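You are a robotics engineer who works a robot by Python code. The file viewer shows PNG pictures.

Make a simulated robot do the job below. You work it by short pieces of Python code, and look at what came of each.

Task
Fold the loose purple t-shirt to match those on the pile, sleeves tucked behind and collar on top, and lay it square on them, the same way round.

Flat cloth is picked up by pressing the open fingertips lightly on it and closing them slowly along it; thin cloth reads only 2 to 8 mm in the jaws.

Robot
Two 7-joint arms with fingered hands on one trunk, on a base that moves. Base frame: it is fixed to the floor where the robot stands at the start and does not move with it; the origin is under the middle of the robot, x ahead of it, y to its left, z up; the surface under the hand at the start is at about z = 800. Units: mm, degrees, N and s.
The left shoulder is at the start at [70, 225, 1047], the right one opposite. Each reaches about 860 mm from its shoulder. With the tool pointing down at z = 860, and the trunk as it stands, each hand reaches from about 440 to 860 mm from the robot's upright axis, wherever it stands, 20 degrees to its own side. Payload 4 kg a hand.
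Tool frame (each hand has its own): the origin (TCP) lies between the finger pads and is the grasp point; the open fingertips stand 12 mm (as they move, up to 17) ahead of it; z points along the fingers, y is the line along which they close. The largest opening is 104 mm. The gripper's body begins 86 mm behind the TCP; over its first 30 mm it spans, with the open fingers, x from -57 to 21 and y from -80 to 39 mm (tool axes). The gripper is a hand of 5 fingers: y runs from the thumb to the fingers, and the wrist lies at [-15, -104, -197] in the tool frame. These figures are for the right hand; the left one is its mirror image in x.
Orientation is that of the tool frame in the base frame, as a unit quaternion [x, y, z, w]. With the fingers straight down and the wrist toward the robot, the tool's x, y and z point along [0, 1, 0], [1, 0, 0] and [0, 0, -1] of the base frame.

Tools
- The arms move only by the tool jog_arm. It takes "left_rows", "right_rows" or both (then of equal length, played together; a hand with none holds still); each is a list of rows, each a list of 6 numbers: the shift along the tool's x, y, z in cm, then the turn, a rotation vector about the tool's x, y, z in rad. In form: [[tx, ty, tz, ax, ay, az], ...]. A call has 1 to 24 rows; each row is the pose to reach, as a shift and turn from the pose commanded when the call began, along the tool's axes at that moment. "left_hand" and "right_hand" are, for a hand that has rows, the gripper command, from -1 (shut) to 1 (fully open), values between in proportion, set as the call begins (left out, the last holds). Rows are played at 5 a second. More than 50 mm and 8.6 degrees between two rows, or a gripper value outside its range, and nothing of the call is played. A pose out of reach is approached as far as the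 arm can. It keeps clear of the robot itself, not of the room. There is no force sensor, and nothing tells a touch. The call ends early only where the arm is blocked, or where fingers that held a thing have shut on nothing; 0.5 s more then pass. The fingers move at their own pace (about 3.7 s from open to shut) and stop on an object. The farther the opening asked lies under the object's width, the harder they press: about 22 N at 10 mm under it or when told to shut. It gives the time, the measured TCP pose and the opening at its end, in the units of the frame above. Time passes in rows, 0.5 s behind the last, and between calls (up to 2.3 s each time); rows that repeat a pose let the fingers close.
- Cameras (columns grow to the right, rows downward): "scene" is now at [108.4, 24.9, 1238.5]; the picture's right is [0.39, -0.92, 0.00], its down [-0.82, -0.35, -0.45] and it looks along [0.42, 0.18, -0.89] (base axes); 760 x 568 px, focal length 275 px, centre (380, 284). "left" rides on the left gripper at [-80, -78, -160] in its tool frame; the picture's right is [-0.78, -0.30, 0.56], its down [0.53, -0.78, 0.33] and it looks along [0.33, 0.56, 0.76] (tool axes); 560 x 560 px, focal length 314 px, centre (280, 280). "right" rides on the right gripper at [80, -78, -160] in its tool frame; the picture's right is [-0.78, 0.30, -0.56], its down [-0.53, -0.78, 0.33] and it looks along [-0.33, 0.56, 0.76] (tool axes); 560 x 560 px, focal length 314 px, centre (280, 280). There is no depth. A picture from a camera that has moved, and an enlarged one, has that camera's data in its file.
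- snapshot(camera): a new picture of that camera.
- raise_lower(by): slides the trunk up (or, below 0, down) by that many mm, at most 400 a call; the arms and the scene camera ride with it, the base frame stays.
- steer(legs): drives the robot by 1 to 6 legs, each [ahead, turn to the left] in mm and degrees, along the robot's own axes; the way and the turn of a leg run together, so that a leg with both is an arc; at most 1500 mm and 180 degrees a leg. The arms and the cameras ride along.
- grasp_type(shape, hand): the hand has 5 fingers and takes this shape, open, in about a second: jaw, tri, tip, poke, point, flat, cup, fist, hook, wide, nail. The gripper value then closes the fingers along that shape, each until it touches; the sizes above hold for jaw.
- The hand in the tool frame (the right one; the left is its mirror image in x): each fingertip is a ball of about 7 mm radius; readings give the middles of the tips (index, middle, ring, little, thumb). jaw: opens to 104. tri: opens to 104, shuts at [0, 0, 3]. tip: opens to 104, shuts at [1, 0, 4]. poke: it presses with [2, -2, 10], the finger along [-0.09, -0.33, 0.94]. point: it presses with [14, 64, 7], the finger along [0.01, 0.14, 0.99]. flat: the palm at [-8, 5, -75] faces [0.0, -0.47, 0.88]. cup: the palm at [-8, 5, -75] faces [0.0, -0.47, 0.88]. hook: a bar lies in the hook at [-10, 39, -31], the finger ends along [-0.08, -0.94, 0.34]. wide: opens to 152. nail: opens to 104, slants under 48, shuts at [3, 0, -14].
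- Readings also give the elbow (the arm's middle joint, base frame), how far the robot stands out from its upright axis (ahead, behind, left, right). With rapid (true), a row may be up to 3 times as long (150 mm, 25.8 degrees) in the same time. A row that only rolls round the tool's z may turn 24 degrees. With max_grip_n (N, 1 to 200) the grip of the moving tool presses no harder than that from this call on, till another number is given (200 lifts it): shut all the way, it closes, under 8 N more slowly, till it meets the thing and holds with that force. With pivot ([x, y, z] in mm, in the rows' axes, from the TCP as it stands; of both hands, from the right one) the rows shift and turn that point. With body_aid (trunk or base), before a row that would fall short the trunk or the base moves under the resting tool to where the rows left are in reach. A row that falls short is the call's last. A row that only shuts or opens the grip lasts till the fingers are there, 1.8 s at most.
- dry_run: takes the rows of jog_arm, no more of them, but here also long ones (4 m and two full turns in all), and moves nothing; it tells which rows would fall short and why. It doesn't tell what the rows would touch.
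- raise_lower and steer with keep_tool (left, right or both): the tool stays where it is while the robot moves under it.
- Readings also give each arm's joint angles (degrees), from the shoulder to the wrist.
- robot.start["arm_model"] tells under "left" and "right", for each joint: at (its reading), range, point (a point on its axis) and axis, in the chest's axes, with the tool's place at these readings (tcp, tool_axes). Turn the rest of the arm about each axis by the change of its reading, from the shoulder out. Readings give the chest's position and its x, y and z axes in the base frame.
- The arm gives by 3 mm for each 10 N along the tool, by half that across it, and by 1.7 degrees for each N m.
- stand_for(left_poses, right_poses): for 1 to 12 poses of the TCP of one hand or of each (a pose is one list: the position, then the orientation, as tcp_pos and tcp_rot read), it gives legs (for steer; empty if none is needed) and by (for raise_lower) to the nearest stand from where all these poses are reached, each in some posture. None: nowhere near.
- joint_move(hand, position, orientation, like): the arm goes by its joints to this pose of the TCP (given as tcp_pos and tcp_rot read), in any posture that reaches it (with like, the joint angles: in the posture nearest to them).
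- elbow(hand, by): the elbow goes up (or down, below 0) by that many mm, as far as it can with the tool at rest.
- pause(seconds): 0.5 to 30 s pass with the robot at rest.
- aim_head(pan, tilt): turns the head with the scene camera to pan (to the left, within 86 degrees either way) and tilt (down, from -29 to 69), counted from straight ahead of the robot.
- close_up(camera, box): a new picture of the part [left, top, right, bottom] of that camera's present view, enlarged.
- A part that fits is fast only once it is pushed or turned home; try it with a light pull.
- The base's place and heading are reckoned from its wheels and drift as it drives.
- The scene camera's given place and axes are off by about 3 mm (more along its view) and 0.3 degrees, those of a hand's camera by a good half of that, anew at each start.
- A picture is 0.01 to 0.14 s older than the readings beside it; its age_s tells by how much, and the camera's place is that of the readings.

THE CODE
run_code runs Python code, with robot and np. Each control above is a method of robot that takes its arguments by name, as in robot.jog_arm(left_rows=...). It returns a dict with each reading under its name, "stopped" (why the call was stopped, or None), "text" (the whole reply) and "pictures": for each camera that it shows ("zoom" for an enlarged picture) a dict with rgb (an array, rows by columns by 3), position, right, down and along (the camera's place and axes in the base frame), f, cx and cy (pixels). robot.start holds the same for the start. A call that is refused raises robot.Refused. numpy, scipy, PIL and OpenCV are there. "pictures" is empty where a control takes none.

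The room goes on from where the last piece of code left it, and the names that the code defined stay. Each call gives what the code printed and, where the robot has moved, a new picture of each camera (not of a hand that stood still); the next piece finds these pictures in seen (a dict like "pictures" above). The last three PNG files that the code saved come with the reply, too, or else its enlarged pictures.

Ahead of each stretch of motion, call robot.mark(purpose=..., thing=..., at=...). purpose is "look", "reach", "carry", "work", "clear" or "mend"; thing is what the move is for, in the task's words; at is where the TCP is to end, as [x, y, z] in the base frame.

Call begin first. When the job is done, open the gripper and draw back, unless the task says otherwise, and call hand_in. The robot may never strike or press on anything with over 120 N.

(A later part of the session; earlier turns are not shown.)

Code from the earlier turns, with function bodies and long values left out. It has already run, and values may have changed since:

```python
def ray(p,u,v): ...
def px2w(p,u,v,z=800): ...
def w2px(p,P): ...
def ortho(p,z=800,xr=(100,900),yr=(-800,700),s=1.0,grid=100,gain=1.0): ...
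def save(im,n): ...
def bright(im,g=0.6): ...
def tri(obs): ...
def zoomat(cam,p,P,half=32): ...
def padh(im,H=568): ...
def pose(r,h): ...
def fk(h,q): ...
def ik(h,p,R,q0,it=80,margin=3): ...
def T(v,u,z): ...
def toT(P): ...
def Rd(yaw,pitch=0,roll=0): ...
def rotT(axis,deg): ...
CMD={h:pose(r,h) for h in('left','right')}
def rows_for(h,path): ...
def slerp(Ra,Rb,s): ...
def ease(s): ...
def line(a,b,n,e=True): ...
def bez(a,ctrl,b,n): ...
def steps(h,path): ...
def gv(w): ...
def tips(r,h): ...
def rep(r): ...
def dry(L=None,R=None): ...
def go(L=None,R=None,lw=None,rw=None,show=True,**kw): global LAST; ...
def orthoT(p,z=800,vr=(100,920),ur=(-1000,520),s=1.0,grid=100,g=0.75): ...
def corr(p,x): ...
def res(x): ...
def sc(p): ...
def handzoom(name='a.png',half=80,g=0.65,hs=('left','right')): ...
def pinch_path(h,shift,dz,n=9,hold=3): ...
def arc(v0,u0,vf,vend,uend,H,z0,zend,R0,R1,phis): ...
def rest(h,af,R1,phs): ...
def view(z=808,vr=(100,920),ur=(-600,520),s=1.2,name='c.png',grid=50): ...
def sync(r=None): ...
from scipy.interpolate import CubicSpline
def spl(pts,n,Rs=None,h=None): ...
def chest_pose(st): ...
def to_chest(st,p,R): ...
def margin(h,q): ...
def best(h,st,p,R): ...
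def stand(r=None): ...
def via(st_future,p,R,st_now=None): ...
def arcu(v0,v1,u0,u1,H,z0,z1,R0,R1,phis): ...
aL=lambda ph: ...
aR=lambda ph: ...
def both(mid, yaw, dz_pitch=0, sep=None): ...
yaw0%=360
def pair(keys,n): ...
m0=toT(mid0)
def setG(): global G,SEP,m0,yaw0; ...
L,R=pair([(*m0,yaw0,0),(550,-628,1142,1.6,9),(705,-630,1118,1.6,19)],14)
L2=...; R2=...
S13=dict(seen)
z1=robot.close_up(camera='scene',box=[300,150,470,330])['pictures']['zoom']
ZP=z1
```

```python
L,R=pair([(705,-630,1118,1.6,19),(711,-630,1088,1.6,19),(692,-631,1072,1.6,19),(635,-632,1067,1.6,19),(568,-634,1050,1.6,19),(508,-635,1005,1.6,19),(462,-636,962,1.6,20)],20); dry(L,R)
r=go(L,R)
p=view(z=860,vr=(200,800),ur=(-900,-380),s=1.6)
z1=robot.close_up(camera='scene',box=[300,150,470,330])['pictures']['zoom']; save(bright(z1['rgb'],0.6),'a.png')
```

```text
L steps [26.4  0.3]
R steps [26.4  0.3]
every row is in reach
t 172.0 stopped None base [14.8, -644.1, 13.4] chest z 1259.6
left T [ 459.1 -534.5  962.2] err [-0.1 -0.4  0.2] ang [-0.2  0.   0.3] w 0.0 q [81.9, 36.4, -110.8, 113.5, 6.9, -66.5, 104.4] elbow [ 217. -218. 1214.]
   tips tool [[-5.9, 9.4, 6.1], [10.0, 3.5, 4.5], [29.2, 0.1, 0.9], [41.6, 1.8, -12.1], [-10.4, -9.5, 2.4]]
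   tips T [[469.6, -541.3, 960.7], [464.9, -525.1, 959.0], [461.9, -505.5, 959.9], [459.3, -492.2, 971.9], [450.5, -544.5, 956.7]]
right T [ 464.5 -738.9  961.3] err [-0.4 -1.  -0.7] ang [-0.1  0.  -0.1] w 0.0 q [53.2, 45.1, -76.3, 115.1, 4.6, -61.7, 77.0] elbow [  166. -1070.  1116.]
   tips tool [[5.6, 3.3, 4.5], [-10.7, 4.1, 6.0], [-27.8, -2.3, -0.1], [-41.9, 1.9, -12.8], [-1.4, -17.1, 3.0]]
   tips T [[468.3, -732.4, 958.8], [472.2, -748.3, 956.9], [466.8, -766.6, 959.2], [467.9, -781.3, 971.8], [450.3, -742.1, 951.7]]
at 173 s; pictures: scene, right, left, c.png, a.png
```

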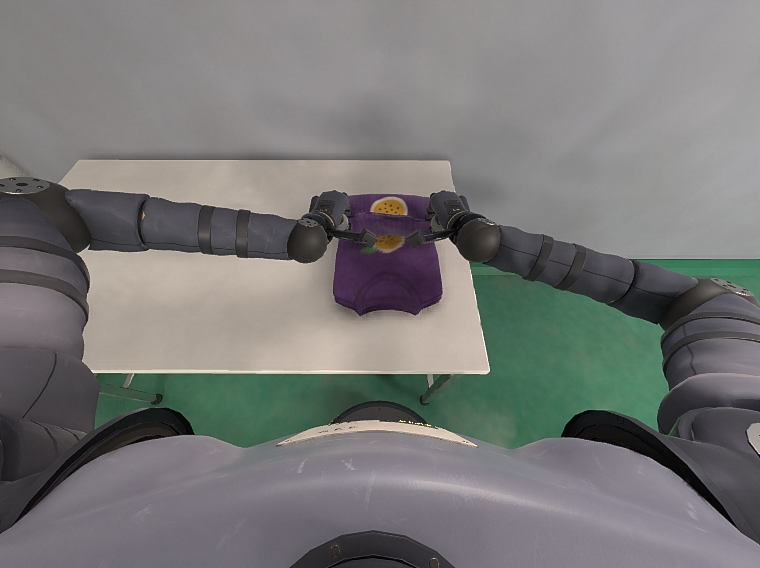

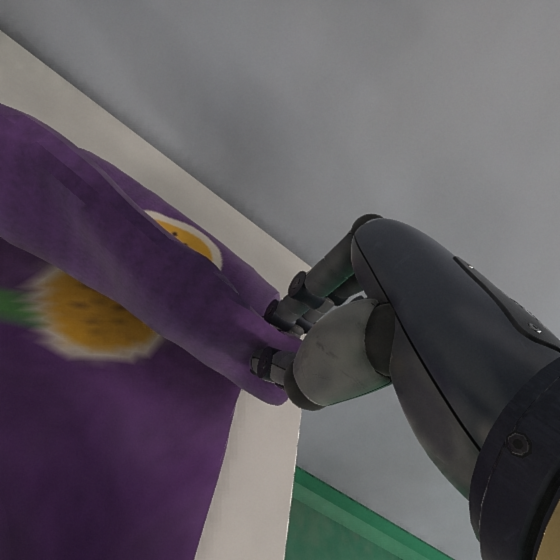

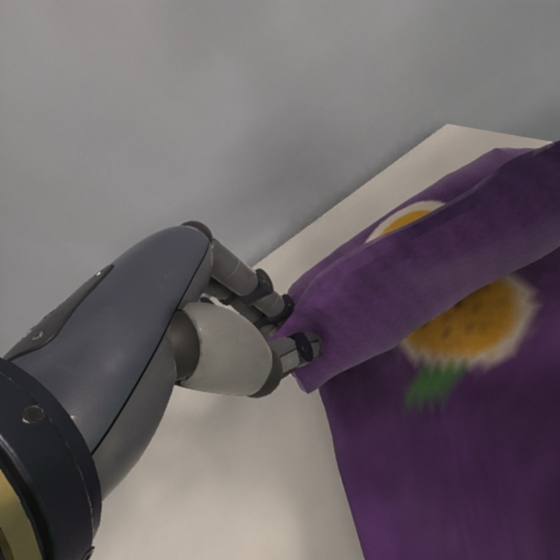

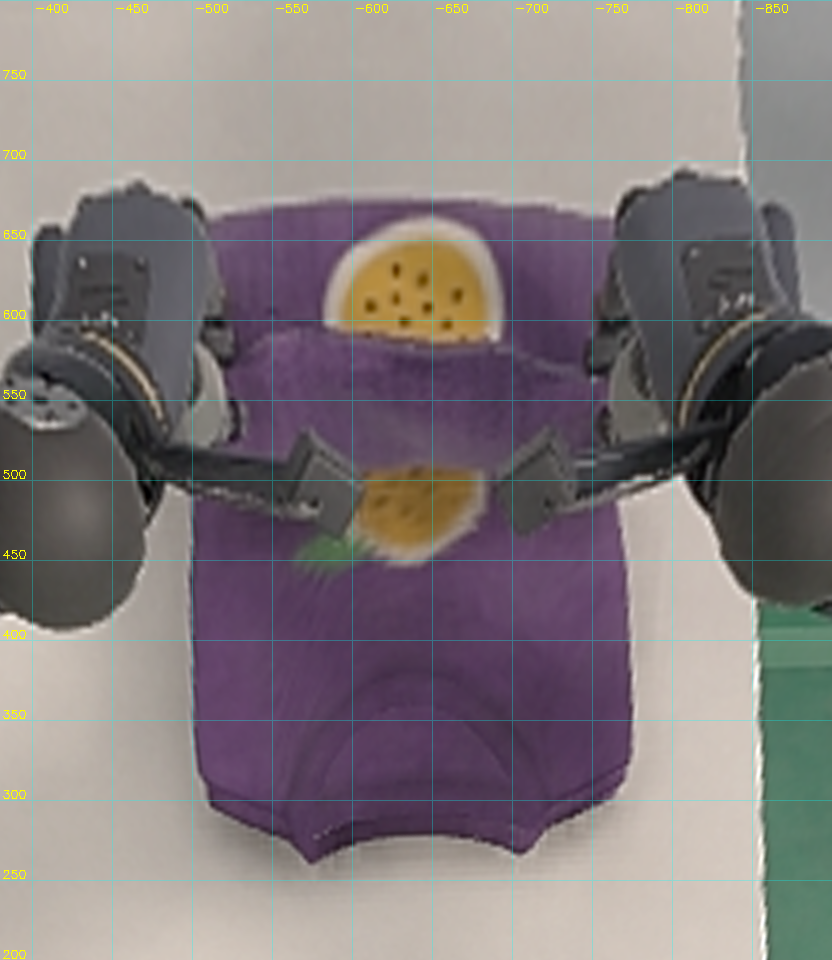

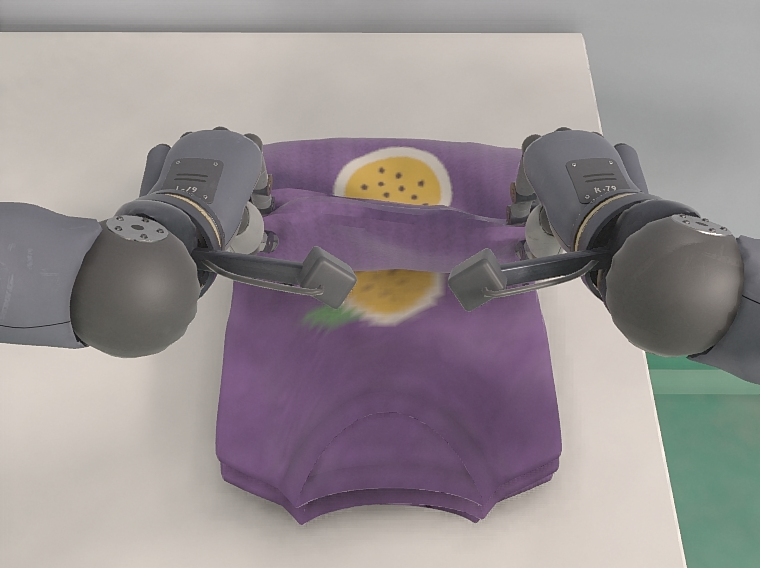

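```python
L,R=pair([(462,-636,962,1.6,20),(428,-637,926,1.6,21),(402,-638,897,1.6,22)],8); dry(L,R)
r=go(L,R)
p=view(z=872,vr=(200,800),ur=(-900,-380),s=1.6)
z1=robot.close_up(camera='scene',box=[300,150,470,330])['pictures']['zoom']; save(bright(z1['rgb'],0.6),'a.png')
```

```text
L steps [14.3  0.3]
R steps [14.3  0.3]
every row is in reach
t 176.1 stopped None base [14.8, -644.1, 13.4] chest z 1259.9
left T [ 399.  -536.7  897. ] err [-0.2 -0.6  0. ] ang [ 0.  0. -0.] w 0.0 q [70.9, 35.8, -115.0, 116.7, -8.8, -74.5, 111.5] elbow [ 204. -220. 1161.]
   tips tool [[-5.9, 9.4, 6.1], [10.0, 3.5, 4.5], [29.2, 0.1, 0.9], [41.6, 1.8, -12.1], [-10.4, -9.5, 2.4]]
   tips T [[409.6, -543.5, 895.8], [404.8, -527.3, 894.0], [401.7, -507.7, 894.8], [398.7, -494.4, 906.6], [390.6, -546.8, 891.3]]
right T [ 405.2 -740.4  897.4] err [ 0.4 -0.6  0.4] ang [ 0.1  0.1 -0. ] w 0.0 q [41.3, 46.7, -79.8, 118.5, -13.8, -62.1, 86.0] elbow [  127. -1077.  1082.]
   tips tool [[5.6, 3.3, 4.5], [-10.7, 4.1, 6.0], [-27.8, -2.3, -0.1], [-41.9, 1.9, -12.8], [-1.4, -17.1, 3.0]]
   tips T [[409.1, -734.0, 895.0], [413.1, -749.8, 893.3], [407.6, -768.1, 895.3], [408.3, -782.9, 908.0], [391.4, -743.7, 887.3]]
at 178 s; pictures: scene, right, left, c.png, a.png
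```

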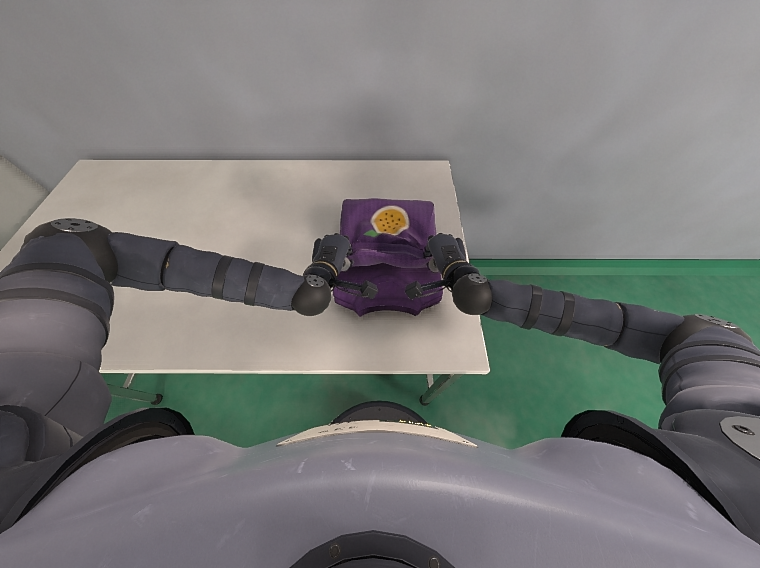

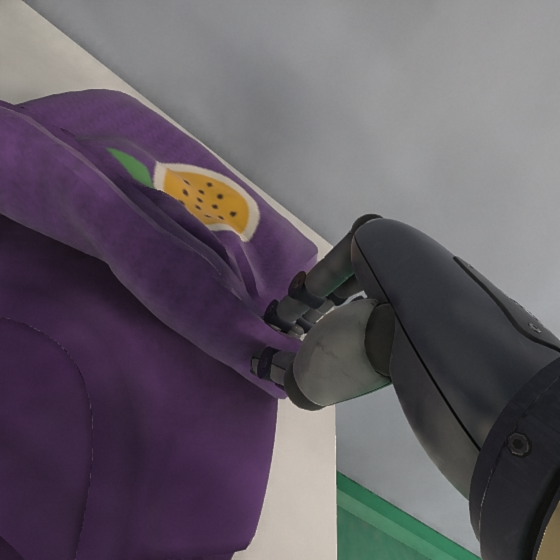

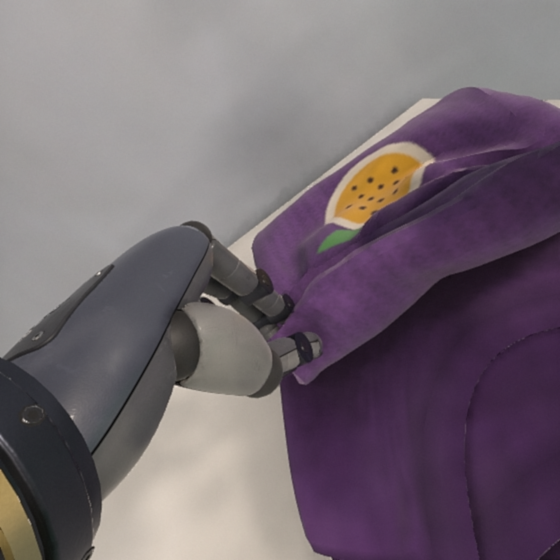

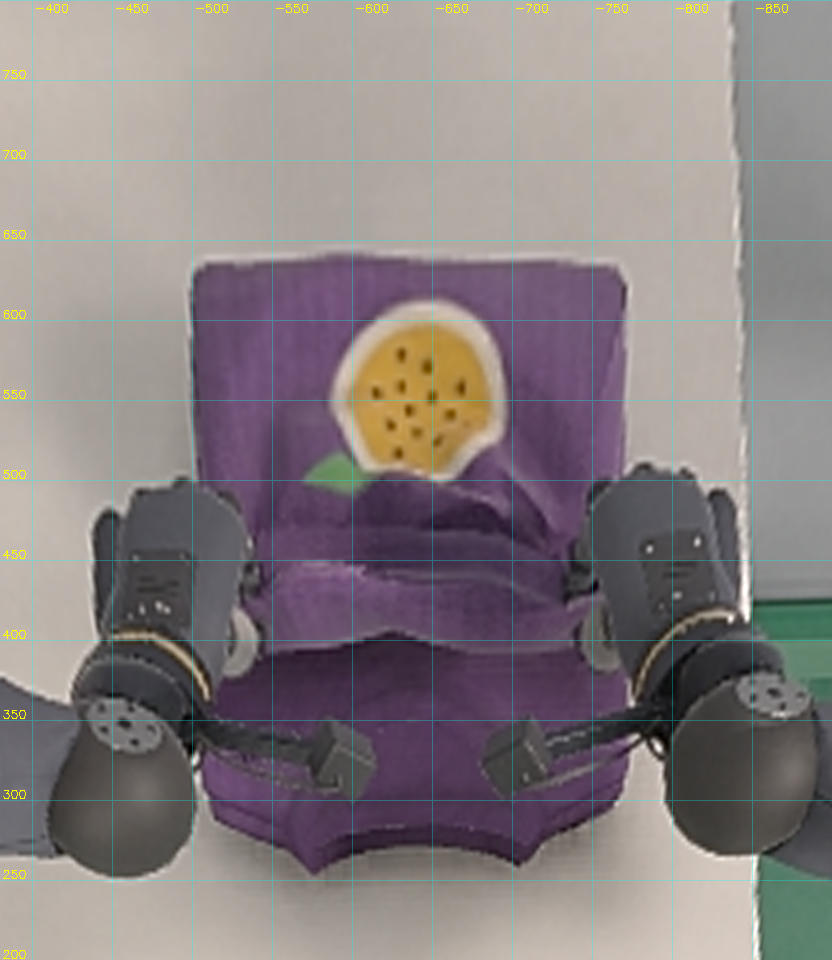

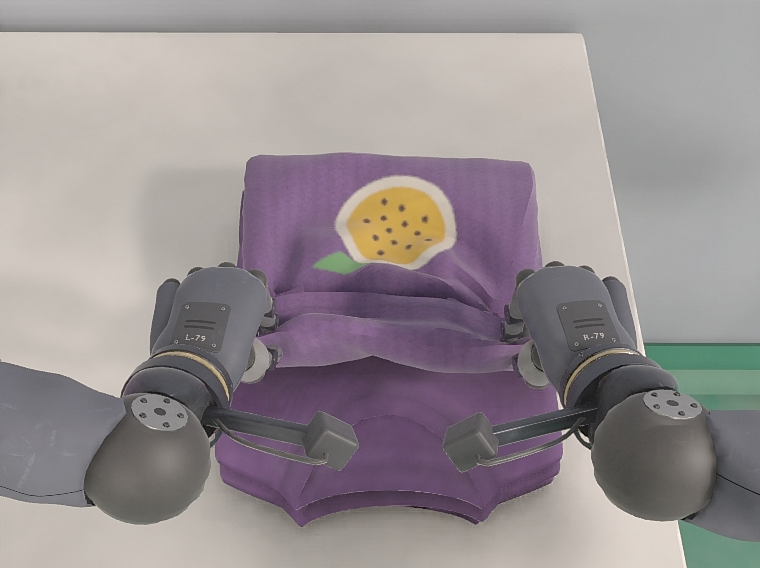

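```python
L,R=pair([(402,-638,897,1.6,22),(396,-638,886,1.6,23)],3)
r=go(L,R,show=False)
L,R=pair([(396,-638,886,1.6,23),(378,-638,888,1.6,17),(360,-638,891,1.6,10)],11); dry(L,R)
robot.mark(purpose="clear",thing="folded t-shirt on the pile",at=list(R[-1][0]))
r=go(L,R,lw=60,rw=60)
p=view(z=872,vr=(200,800),ur=(-900,-380),s=1.6)
z1=robot.close_up(camera='scene',box=[300,170,470,330])['pictures']['zoom']; save(bright(z1['rgb'],0.6),'a.png')
```

```text
L steps [4.1 1.5]
R steps [4.1 1.5]
every row is in reach
t 184.2 stopped None base [14.8, -644.1, 13.3] chest z 1261.4
left T [ 357.  -536.2  891.3] err [-0.2 -0.1  0.3] ang [-0.3 -0.   0. ] w 60.1 q [73.2, 37.5, -114.5, 122.0, 4.7, -73.3, 108.5] elbow [ 203. -213. 1175.]
   tips tool [[-5.9, 36.9, 4.5], [11.0, 36.8, 4.0], [27.3, 38.5, -0.2], [42.2, 39.6, -11.9], [0.4, -37.2, 3.3]]
   tips T [[393.4, -544.2, 896.2], [394.3, -527.4, 895.5], [396.1, -510.9, 898.8], [395.4, -495.1, 909.3], [321.7, -534.3, 879.2]]
right T [ 363.2 -740.7  891. ] err [ 0.3 -0.8  0. ] ang [-0.1  0.3  0. ] w 60.1 q [42.6, 48.2, -79.1, 123.6, 1.6, -66.7, 81.0] elbow [  127. -1084.  1091.]
   tips tool [[5.5, 36.6, 3.6], [-10.9, 37.8, 4.0], [-27.3, 37.1, 0.2], [-42.3, 39.9, -11.5], [-0.5, -37.5, 3.2]]
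   tips T [[398.4, -730.2, 896.5], [402.1, -746.1, 895.2], [403.0, -762.8, 897.5], [405.4, -778.5, 908.4], [327.8, -745.7, 879.0]]
at 186 s; pictures: scene, right, left, c.png, a.png
```

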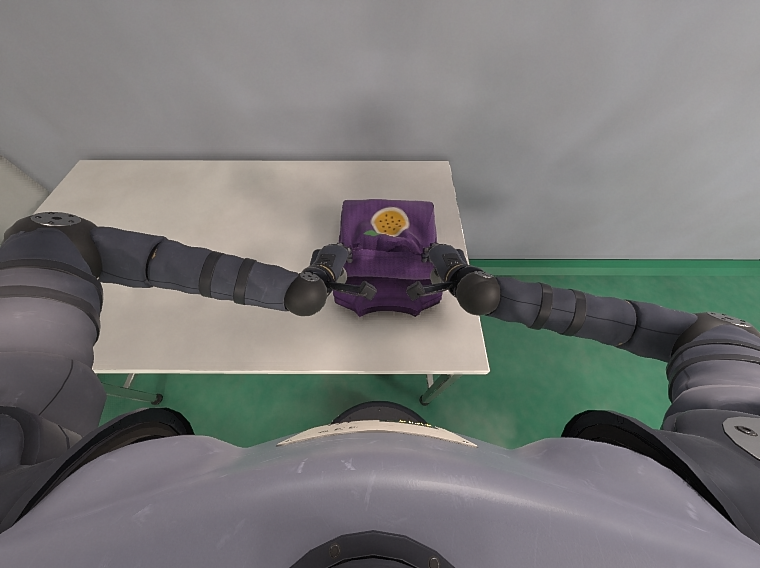

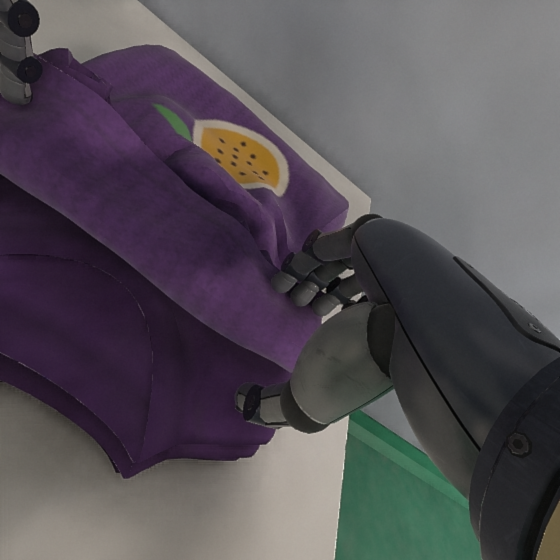

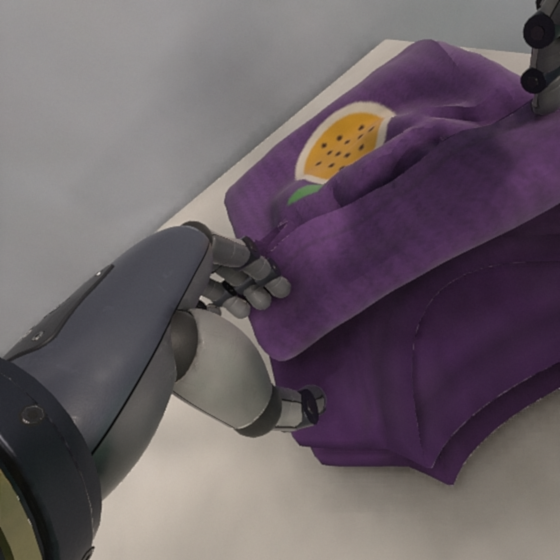

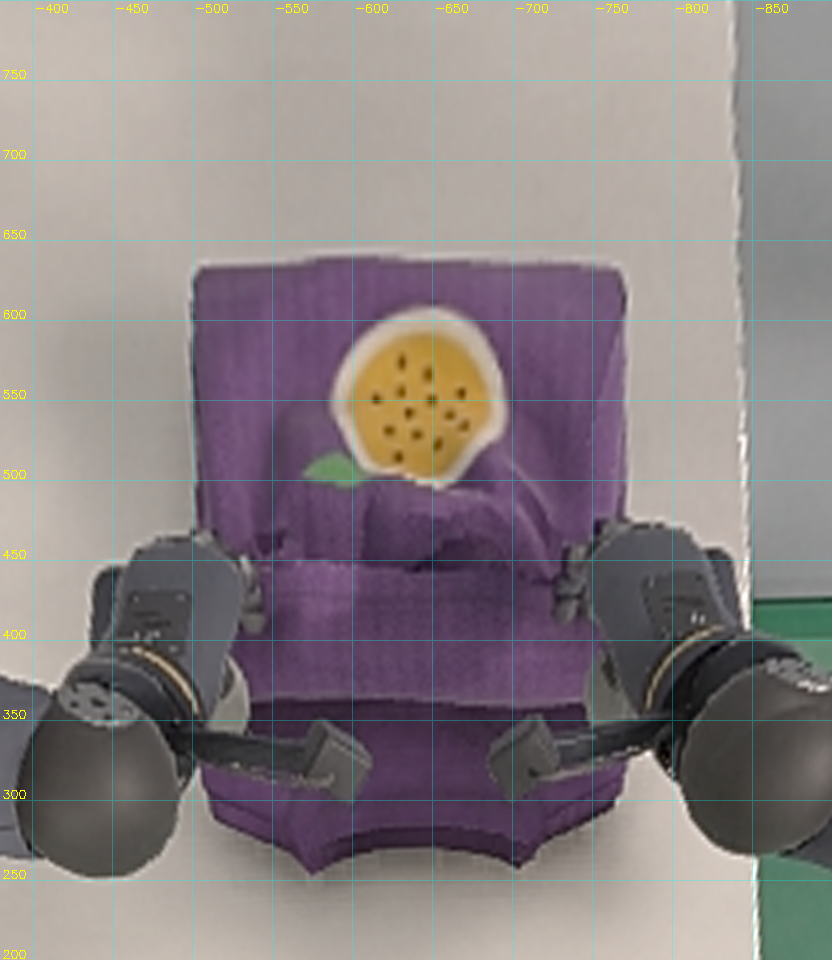

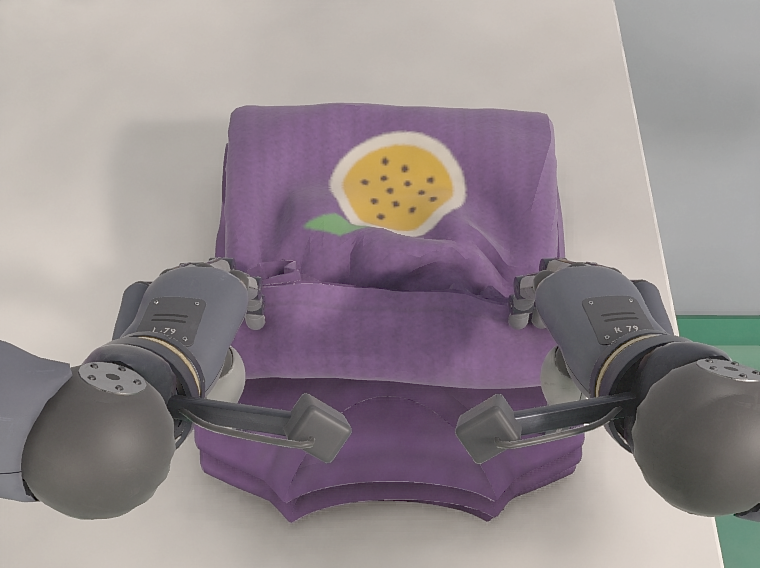

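```python
S14=dict(seen)
zl=robot.close_up(camera='left',box=[210,40,530,360])['pictures']['zoom']; zr=robot.close_up(camera='right',box=[30,30,350,350])['pictures']['zoom']
save(np.hstack([bright(zl['rgb'],0.55),bright(zr['rgb'],0.55)]),'a.png')
for z in(875,890):
    save(np.hstack([orthoT(q,z,(300,680),(-800,-470),1.5,50,g=0.55) for q in(zl,sc(z1),zr)]),'b%d.png'%z)
```

```text
at 189 s; pictures: a.png, b875.png, b890.png
```

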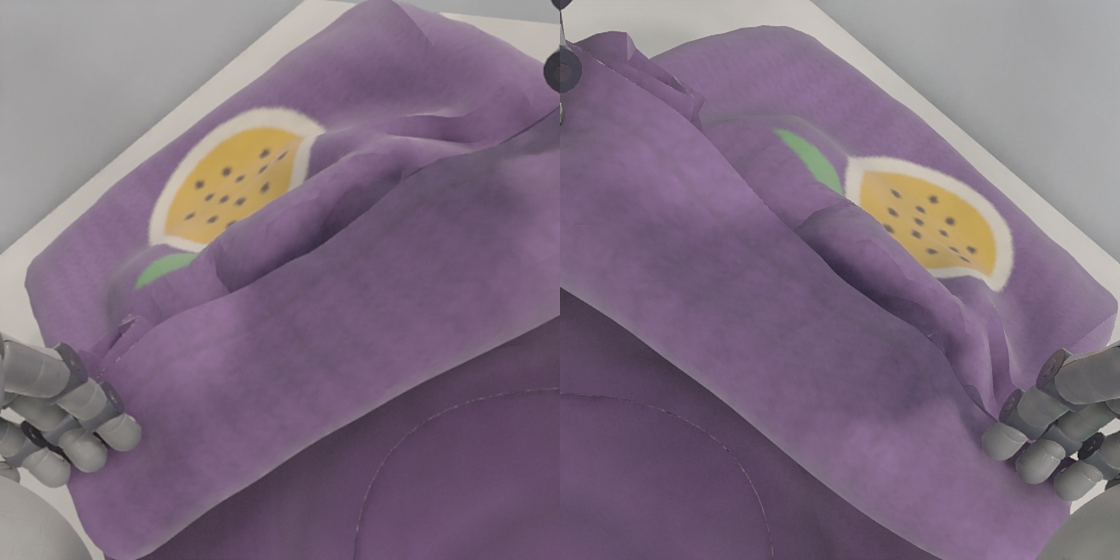

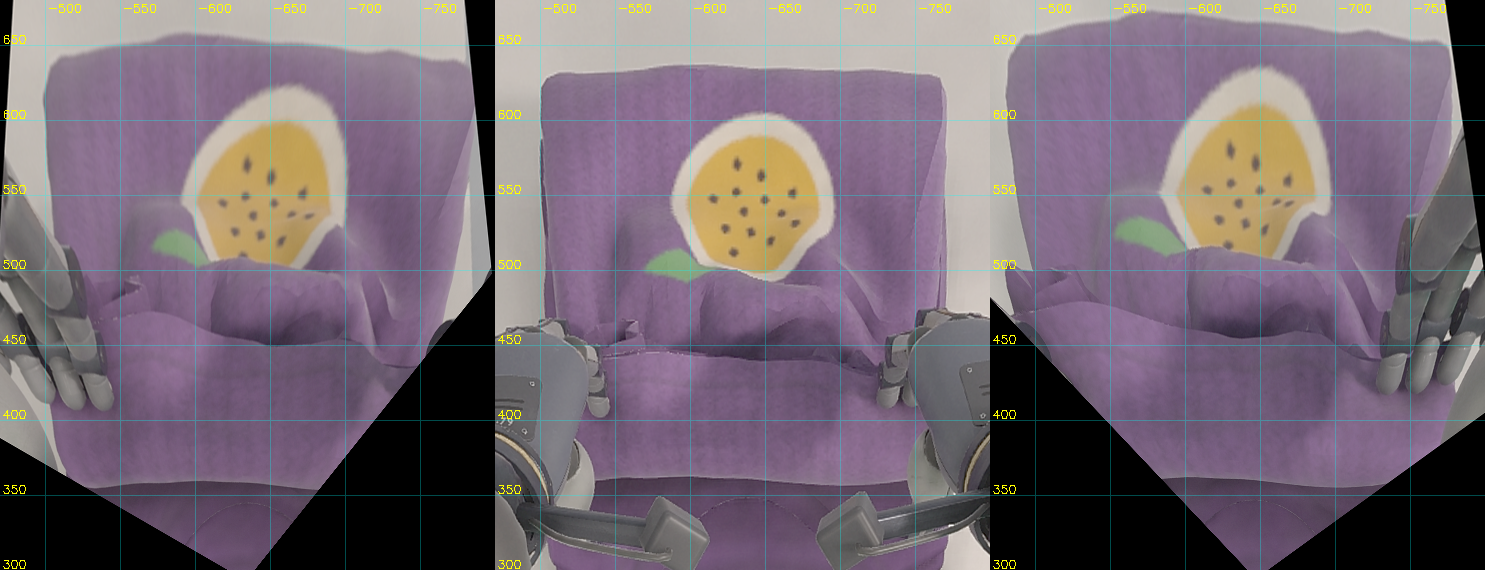

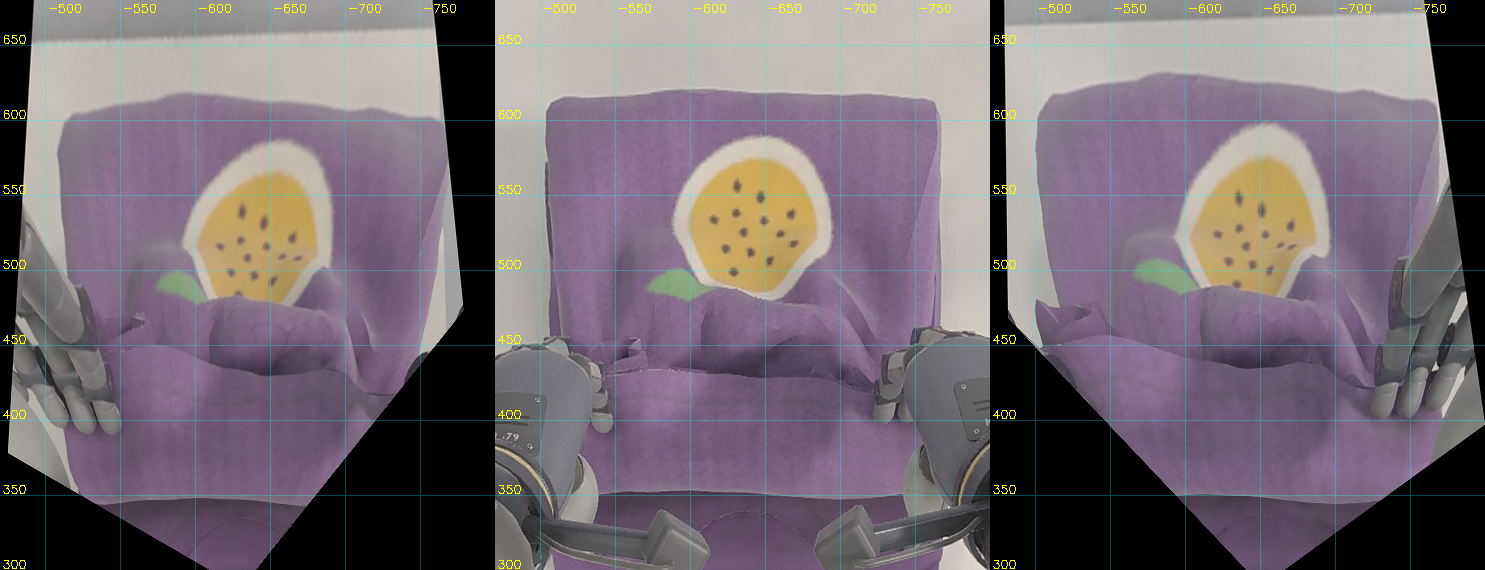

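```python
RsL=Rd(1.6-20,-12,-4); RsR=Rd(1.6+20,-12,4)
def at_finger(h,R,P):  # TCP pose that puts the middle fingertip (open jaw) at P
    return (T(*P)-R@np.array([11 if h=='left' else -11,59,4]),R)
def cu(v): return -639+(v-300)*0.026
def stroke(h,R,sgn,pts,n):
    pts=np.array(pts,float); t=np.arange(len(pts)); cs=CubicSpline(t,pts,bc_type='natural')
    return [at_finger(h,R,(k[0],cu(k[0])+sgn*k[1],k[2])) for k in cs(np.linspace(0,t[-1],n+1)[1:])]
sL=at_finger('left',RsL,(488,cu(488)+92,880)); sR=at_finger('right',RsR,(488,cu(488)-92,880))
up=np.array([0,0,1.0])
L=bez(CMD['left'],[CMD['left'][0]+70*up,sL[0]+85*up],sL,11); R=bez(CMD['right'],[CMD['right'][0]+70*up,sR[0]+85*up],sR,11)
pts=[(488,92,880),(430,92,878),(375,92,875),(320,92,873),(262,92,873)]
L+=stroke('left',RsL,1,pts,13); R+=stroke('right',RsR,-1,pts,13)
dry(L,R)
for k in range(0,24,2): print(np.round(toT(L[k][0]+L[k][1]@np.array([11,59,4]))),np.round(toT(L[k][0]+L[k][1]@np.array([0,-59,2]))),np.round(np.linalg.norm(L[k][0]+L[k][1]@np.array([-80,-78,-160])-R[k][0]-R[k][1]@np.array([80,-78,-160]))))
```

```text
L steps [18.1  3.4]
R steps [18.1  3.3]
every row is in reach
[ 417. -529.  910.] [ 301. -533.  888.] 90.0
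[ 427. -532.  934.] [ 309. -529.  921.] 95.0
[ 448. -535.  948.] [ 330. -526.  946.] 99.0
[ 471. -538.  940.] [ 354. -521.  950.] 102.0
[ 486. -540.  912.] [ 371. -518.  932.] 103.0
[ 488. -542.  880.] [ 376. -516.  907.] 102.0
[ 452. -543.  879.] [ 340. -517.  906.] 102.0
[ 417. -544.  877.] [ 305. -518.  905.] 102.0
[ 383. -545.  875.] [ 271. -519.  903.] 102.0
[ 350. -546.  874.] [ 237. -520.  901.] 102.0
[ 316. -547.  873.] [ 203. -521.  900.] 102.0
[ 280. -548.  873.] [ 168. -522.  900.] 102.0
at 192 s; pictures: scene
```

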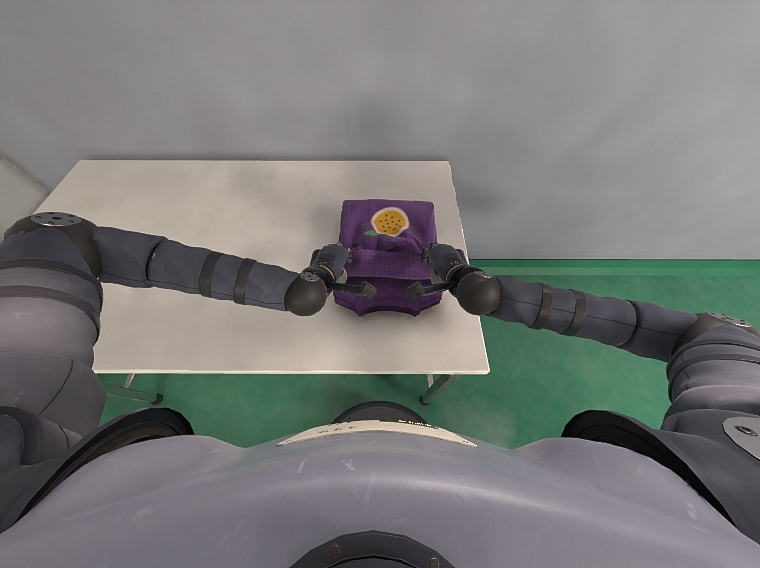

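```python
robot.mark(purpose="work",thing="smooth the collar end of the t-shirt flat on the pile",at=list(R[-1][0]))
r=go(L[:18],R[:18],lw=104,rw=104)
p=view(z=872,vr=(200,800),ur=(-900,-380),s=1.6)
z1=robot.close_up(camera='scene',box=[300,170,470,330])['pictures']['zoom']; save(bright(z1['rgb'],0.6),'a.png')
```

```text
t 197.1 stopped None base [14.8, -644.1, 13.3] chest z 1261.1
left T [ 309.8 -537.6  892.4] err [ 0.4 -0.   0.9] ang [-0.2  0.   0.1] w 101.0 q [84.8, 38.1, -115.1, 119.3, 45.6, -56.7, 79.9] elbow [ 213. -209. 1228.]
   tips tool [[-6.6, 56.7, 2.8], [11.4, 60.8, 3.7], [27.7, 60.4, -0.3], [43.1, 57.6, -18.6], [0.5, -59.7, 2.5]]
   tips T [[359.9, -561.4, 878.5], [368.9, -545.5, 875.6], [374.3, -529.9, 878.5], [380.3, -514.4, 895.9], [254.0, -518.6, 902.2]]
right T [ 309.8 -740.9  891.2] err [-0.2 -0.7 -0.3] ang [-0.1 -0.1  0. ] w 97.0 q [54.8, 48.0, -80.8, 121.7, 42.4, -69.9, 57.7] elbow [  160. -1082.  1128.]
   tips tool [[5.6, 58.0, 3.1], [-11.9, 59.2, 4.2], [-27.7, 58.9, 0.1], [-43.7, 57.4, -19.3], [0.1, -60.6, 0.5]]
   tips T [[359.9, -714.9, 876.6], [367.0, -730.8, 874.1], [373.2, -745.6, 877.1], [381.7, -760.8, 895.3], [254.5, -762.6, 903.2]]
at 199 s; pictures: scene, right, left, c.png, a.png
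```

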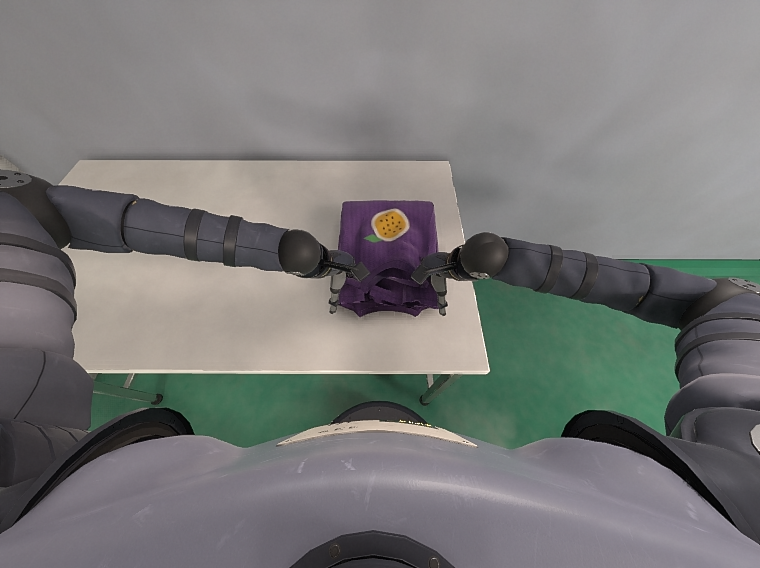

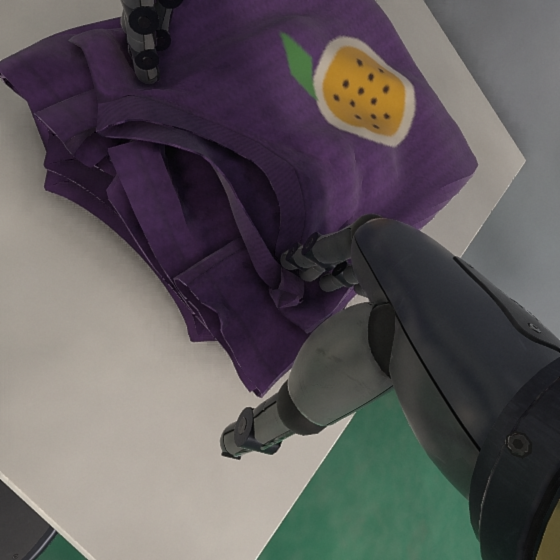

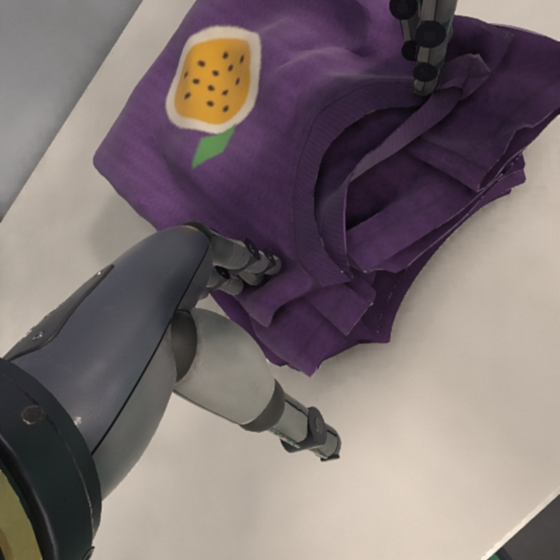

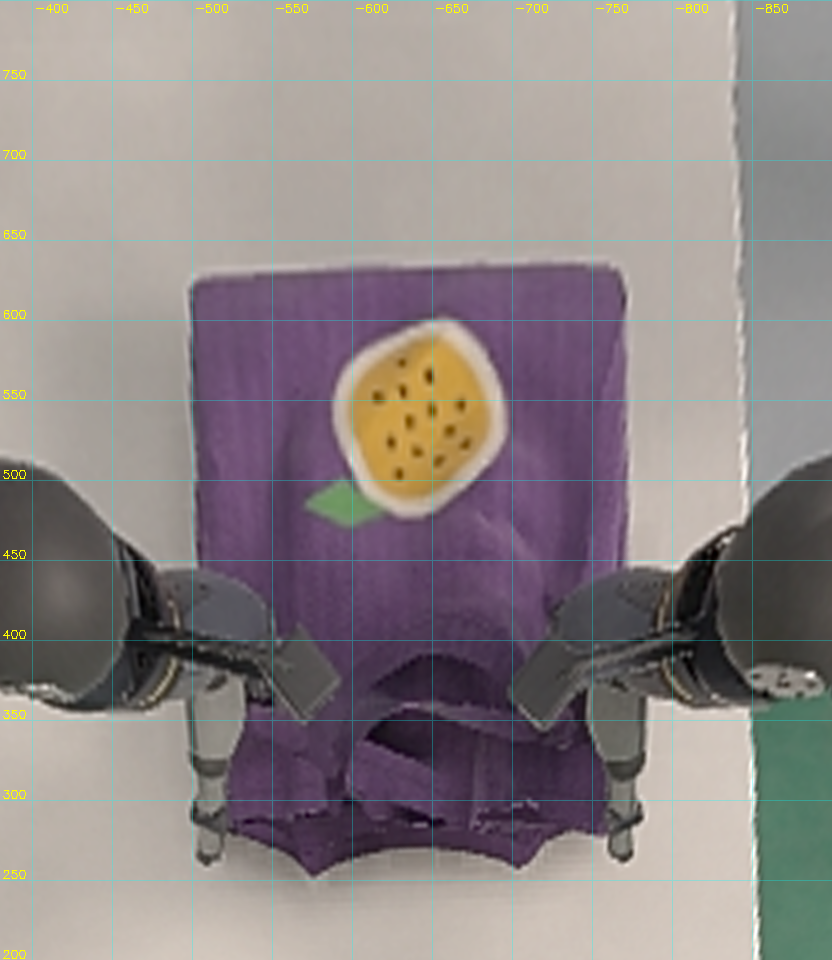

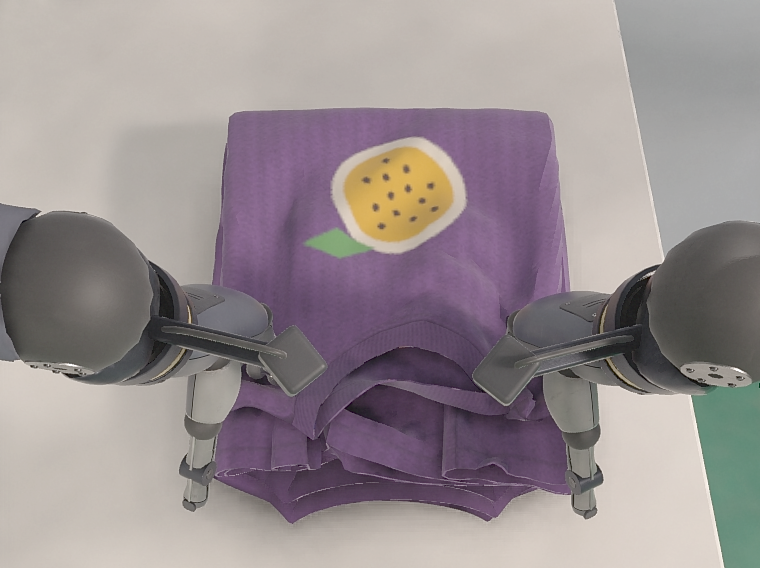

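```python
pts=[(367,92,874.5),(335,93,872.5),(300,94,871.5),(262,94,872)]
L=stroke('left',RsL,1,pts,8); R=stroke('right',RsR,-1,pts,8)
r=go(L,R)
p=view(z=872,vr=(200,800),ur=(-900,-380),s=1.6)
z1=robot.close_up(camera='scene',box=[300,180,470,330])['pictures']['zoom']; save(bright(z1['rgb'],0.6),'a.png')
```

```text
t 203.5 stopped None base [14.8, -644.1, 13.4] chest z 1260.8
left T [ 204.1 -538.4  889.7] err [-0.7 -0.1  0.8] ang [-0.1 -0.   0.1] w 103.0 q [79.1, 39.8, -118.2, 136.7, 31.1, -69.2, 94.3] elbow [ 202. -201. 1202.]
   tips tool [[-6.6, 56.7, 2.8], [11.5, 58.9, 3.9], [27.7, 60.4, -0.3], [43.1, 57.6, -18.6], [0.5, -59.7, 2.5]]
   tips T [[254.2, -562.2, 875.7], [261.4, -545.7, 873.0], [268.6, -530.7, 875.6], [274.7, -515.2, 893.0], [148.3, -519.4, 899.5]]
right T [ 204.6 -745.7  889.6] err [-0.7 -0.8  0.7] ang [-0.2 -0.2 -0.1] w 97.0 q [47.4, 53.2, -85.5, 139.4, 29.0, -76.4, 69.4] elbow [  124. -1103.  1117.]
   tips tool [[5.6, 58.0, 3.1], [-11.9, 59.2, 4.2], [-27.7, 58.9, 0.1], [-43.7, 57.4, -19.3], [0.1, -60.6, 0.5]]
   tips T [[254.7, -719.5, 875.0], [261.8, -735.4, 872.6], [268.0, -750.2, 875.6], [276.5, -765.4, 893.8], [149.4, -767.5, 901.5]]
at 205 s; pictures: scene, right, left, c.png, a.png
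```

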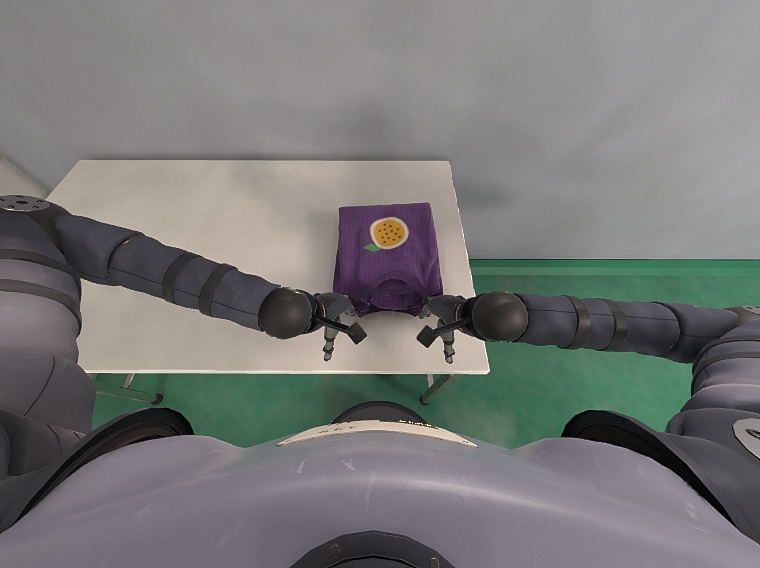

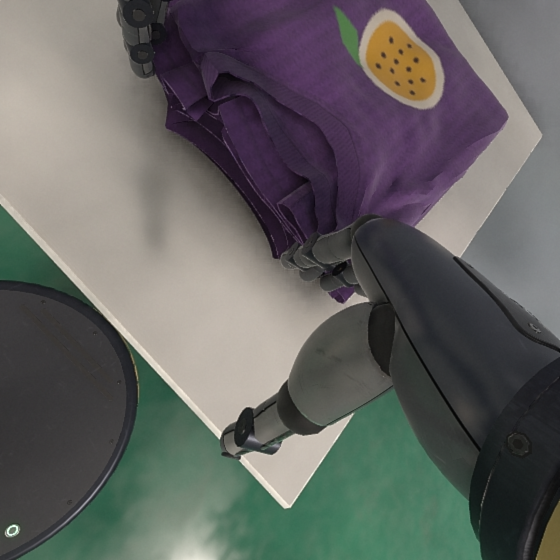

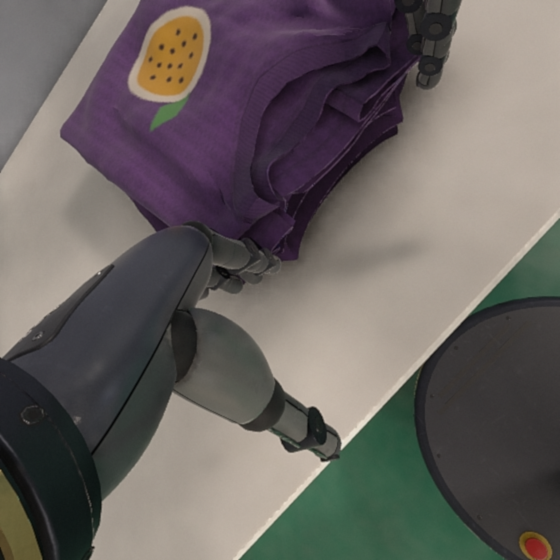

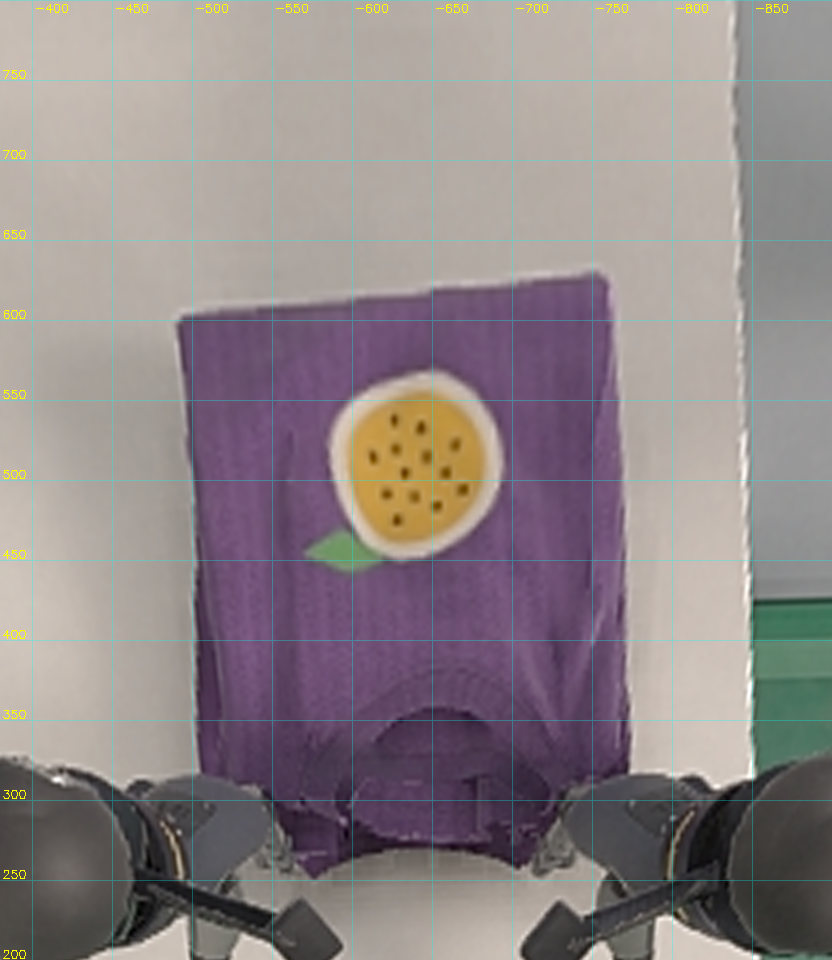

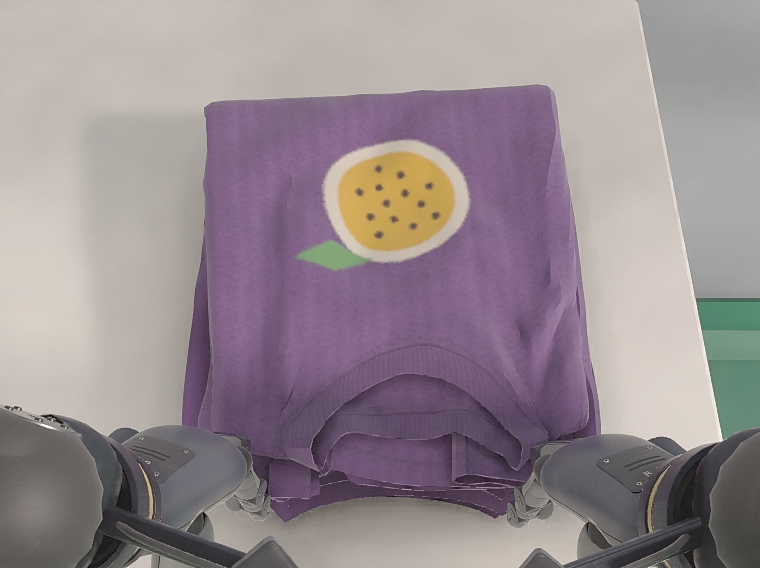

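```python
cL=(T(290,-440,1010),Rd(-12,0)); cR=(T(295,-838,1010),Rd(15,0))
L=bez(CMD['left'],[CMD['left'][0]+T(-10,15,70)],cL,9); R=bez(CMD['right'],[CMD['right'][0]+T(-10,-15,70)],cR,9); dry(L,R)
robot.mark(purpose="clear",thing="folded t-shirt on the pile",at=list(cR[0]))
r=go(L,R)
S15=dict(seen)
z1=robot.close_up(camera='scene',box=[300,185,470,335])['pictures']['zoom']; save(bright(z1['rgb'],0.6),'a.png')
save(np.hstack([orthoT(sc(ZP),851,(220,700),(-830,-440),1.7,50,g=0.6),orthoT(sc(z1),870,(220,700),(-830,-440),1.7,50,g=0.6)]),'c.png')
```

```text
L steps [27.4  1.9]
R steps [27.3  1.9]
left hand would fall short: row 4, 5, 6, 7 (row 4: joint 4 at its end (1 is at the shoulder); short by 10.0 mm and 1.0 degrees; another posture of the arm reaches the last pose; with body_aid the robot looks for a place from which the rows are in reach)
right hand would fall short: row 3, 4, 5, 6, 7, 8 (row 3: joint 4 at its end (1 is at the shoulder); short by 13.0 mm and 1.0 degrees; another posture of the arm reaches the last pose; with body_aid the robot looks for a place from which the rows are in reach)
t 208.4 stopped None base [14.8, -644.1, 13.3] chest z 1260.8
left T [ 207.5 -523.5  928.6] err [-82.5 -83.5 -81.4] ang [ 8.5 -2.5  4.2] w 103.0 q [83.7, 43.5, -117.0, 143.1, 31.8, -73.5, 95.8] elbow [ 192. -185. 1224.]
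   tips tool [[-6.6, 56.7, 2.8], [11.5, 58.9, 3.9], [27.7, 60.4, -0.3], [43.1, 57.6, -18.6], [0.5, -59.7, 2.5]]
   tips T [[259.1, -545.8, 917.9], [266.0, -529.0, 915.6], [272.5, -513.8, 918.7], [276.9, -498.2, 936.4], [150.6, -506.4, 934.8]]
right T [ 207.7 -755.3  917.4] err [-87.3  82.7 -92.6] ang [ 9.4  2.6 -5. ] w 97.0 q [48.8, 55.8, -83.2, 143.9, 29.5, -79.0, 70.5] elbow [  120. -1113.  1130.]
   tips tool [[5.6, 58.0, 3.1], [-11.9, 59.2, 4.2], [-27.7, 58.9, 0.1], [-43.7, 57.4, -19.3], [0.1, -60.6, 0.5]]
   tips T [[259.0, -730.3, 905.3], [265.9, -746.4, 903.1], [271.6, -761.3, 906.4], [278.9, -776.7, 924.9], [151.5, -775.9, 926.7]]
clock: 208.4
left_tcp_pos: [309.8, -470.3, 928.6]
left_tcp_rot: [0.732, 0.677, -0.068, -0.037]
left_width: 103.0
left_shape: jaw
left_fingertips: [[-6.6, 56.7, 2.8], [11.5, 58.9, 3.9], [27.7, 60.4, -0.3], [43.1, 57.6, -18.6], [0.5, -59.7, 2.5]]
left_joint angles: [83.7, 43.5, -117.0, 143.1, 31.8, -73.5, 95.8]
left_elbow: [226.0, -142.0, 1224.0]
right_tcp_pos: [357.2, -697.2, 917.4]
right_tcp_rot: [0.485, 0.87, -0.058, -0.062]
right_width: 97.0
right_shape: jaw
right_fingertips: [[5.6, 58.0, 3.1], [-11.9, 59.2, 4.2], [-27.7, 58.9, 0.1], [-43.7, 57.4, -19.3], [0.1, -60.6, 0.5]]
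right_joint angles: [48.8, 55.8, -83.2, 143.9, 29.5, -79.0, 70.5]
right_elbow: [344.0, -1065.0, 1130.0]
right hand out of reach, approached as far as the arm can: row 3 (row 3: joint 4 at its end (1 is at the shoulder); short by 13.0 mm and 1.0 degrees)
left joints allow a turn about the tool's z of: [50.0, -80.0]
right joints allow a turn about the tool's z of: [0.0, -250.0]
trunk travel left (down, up): [-756.0, 184.0]
robot x, y, heading: [14.8, -644.1, 13.3]
stands out: [410.0, 270.0, 510.0, 550.0]
chest position: [15.3, -642.0, 1260.8]
chest axes: [[0.9738, 0.2275, 0.0], [-0.2275, 0.9738, 0.0], [0.0, 0.0, 1.0]]
head pan, tilt: [-0.1, 59.9]
at 209 s; pictures: scene, right, left, a.png, c.png
```

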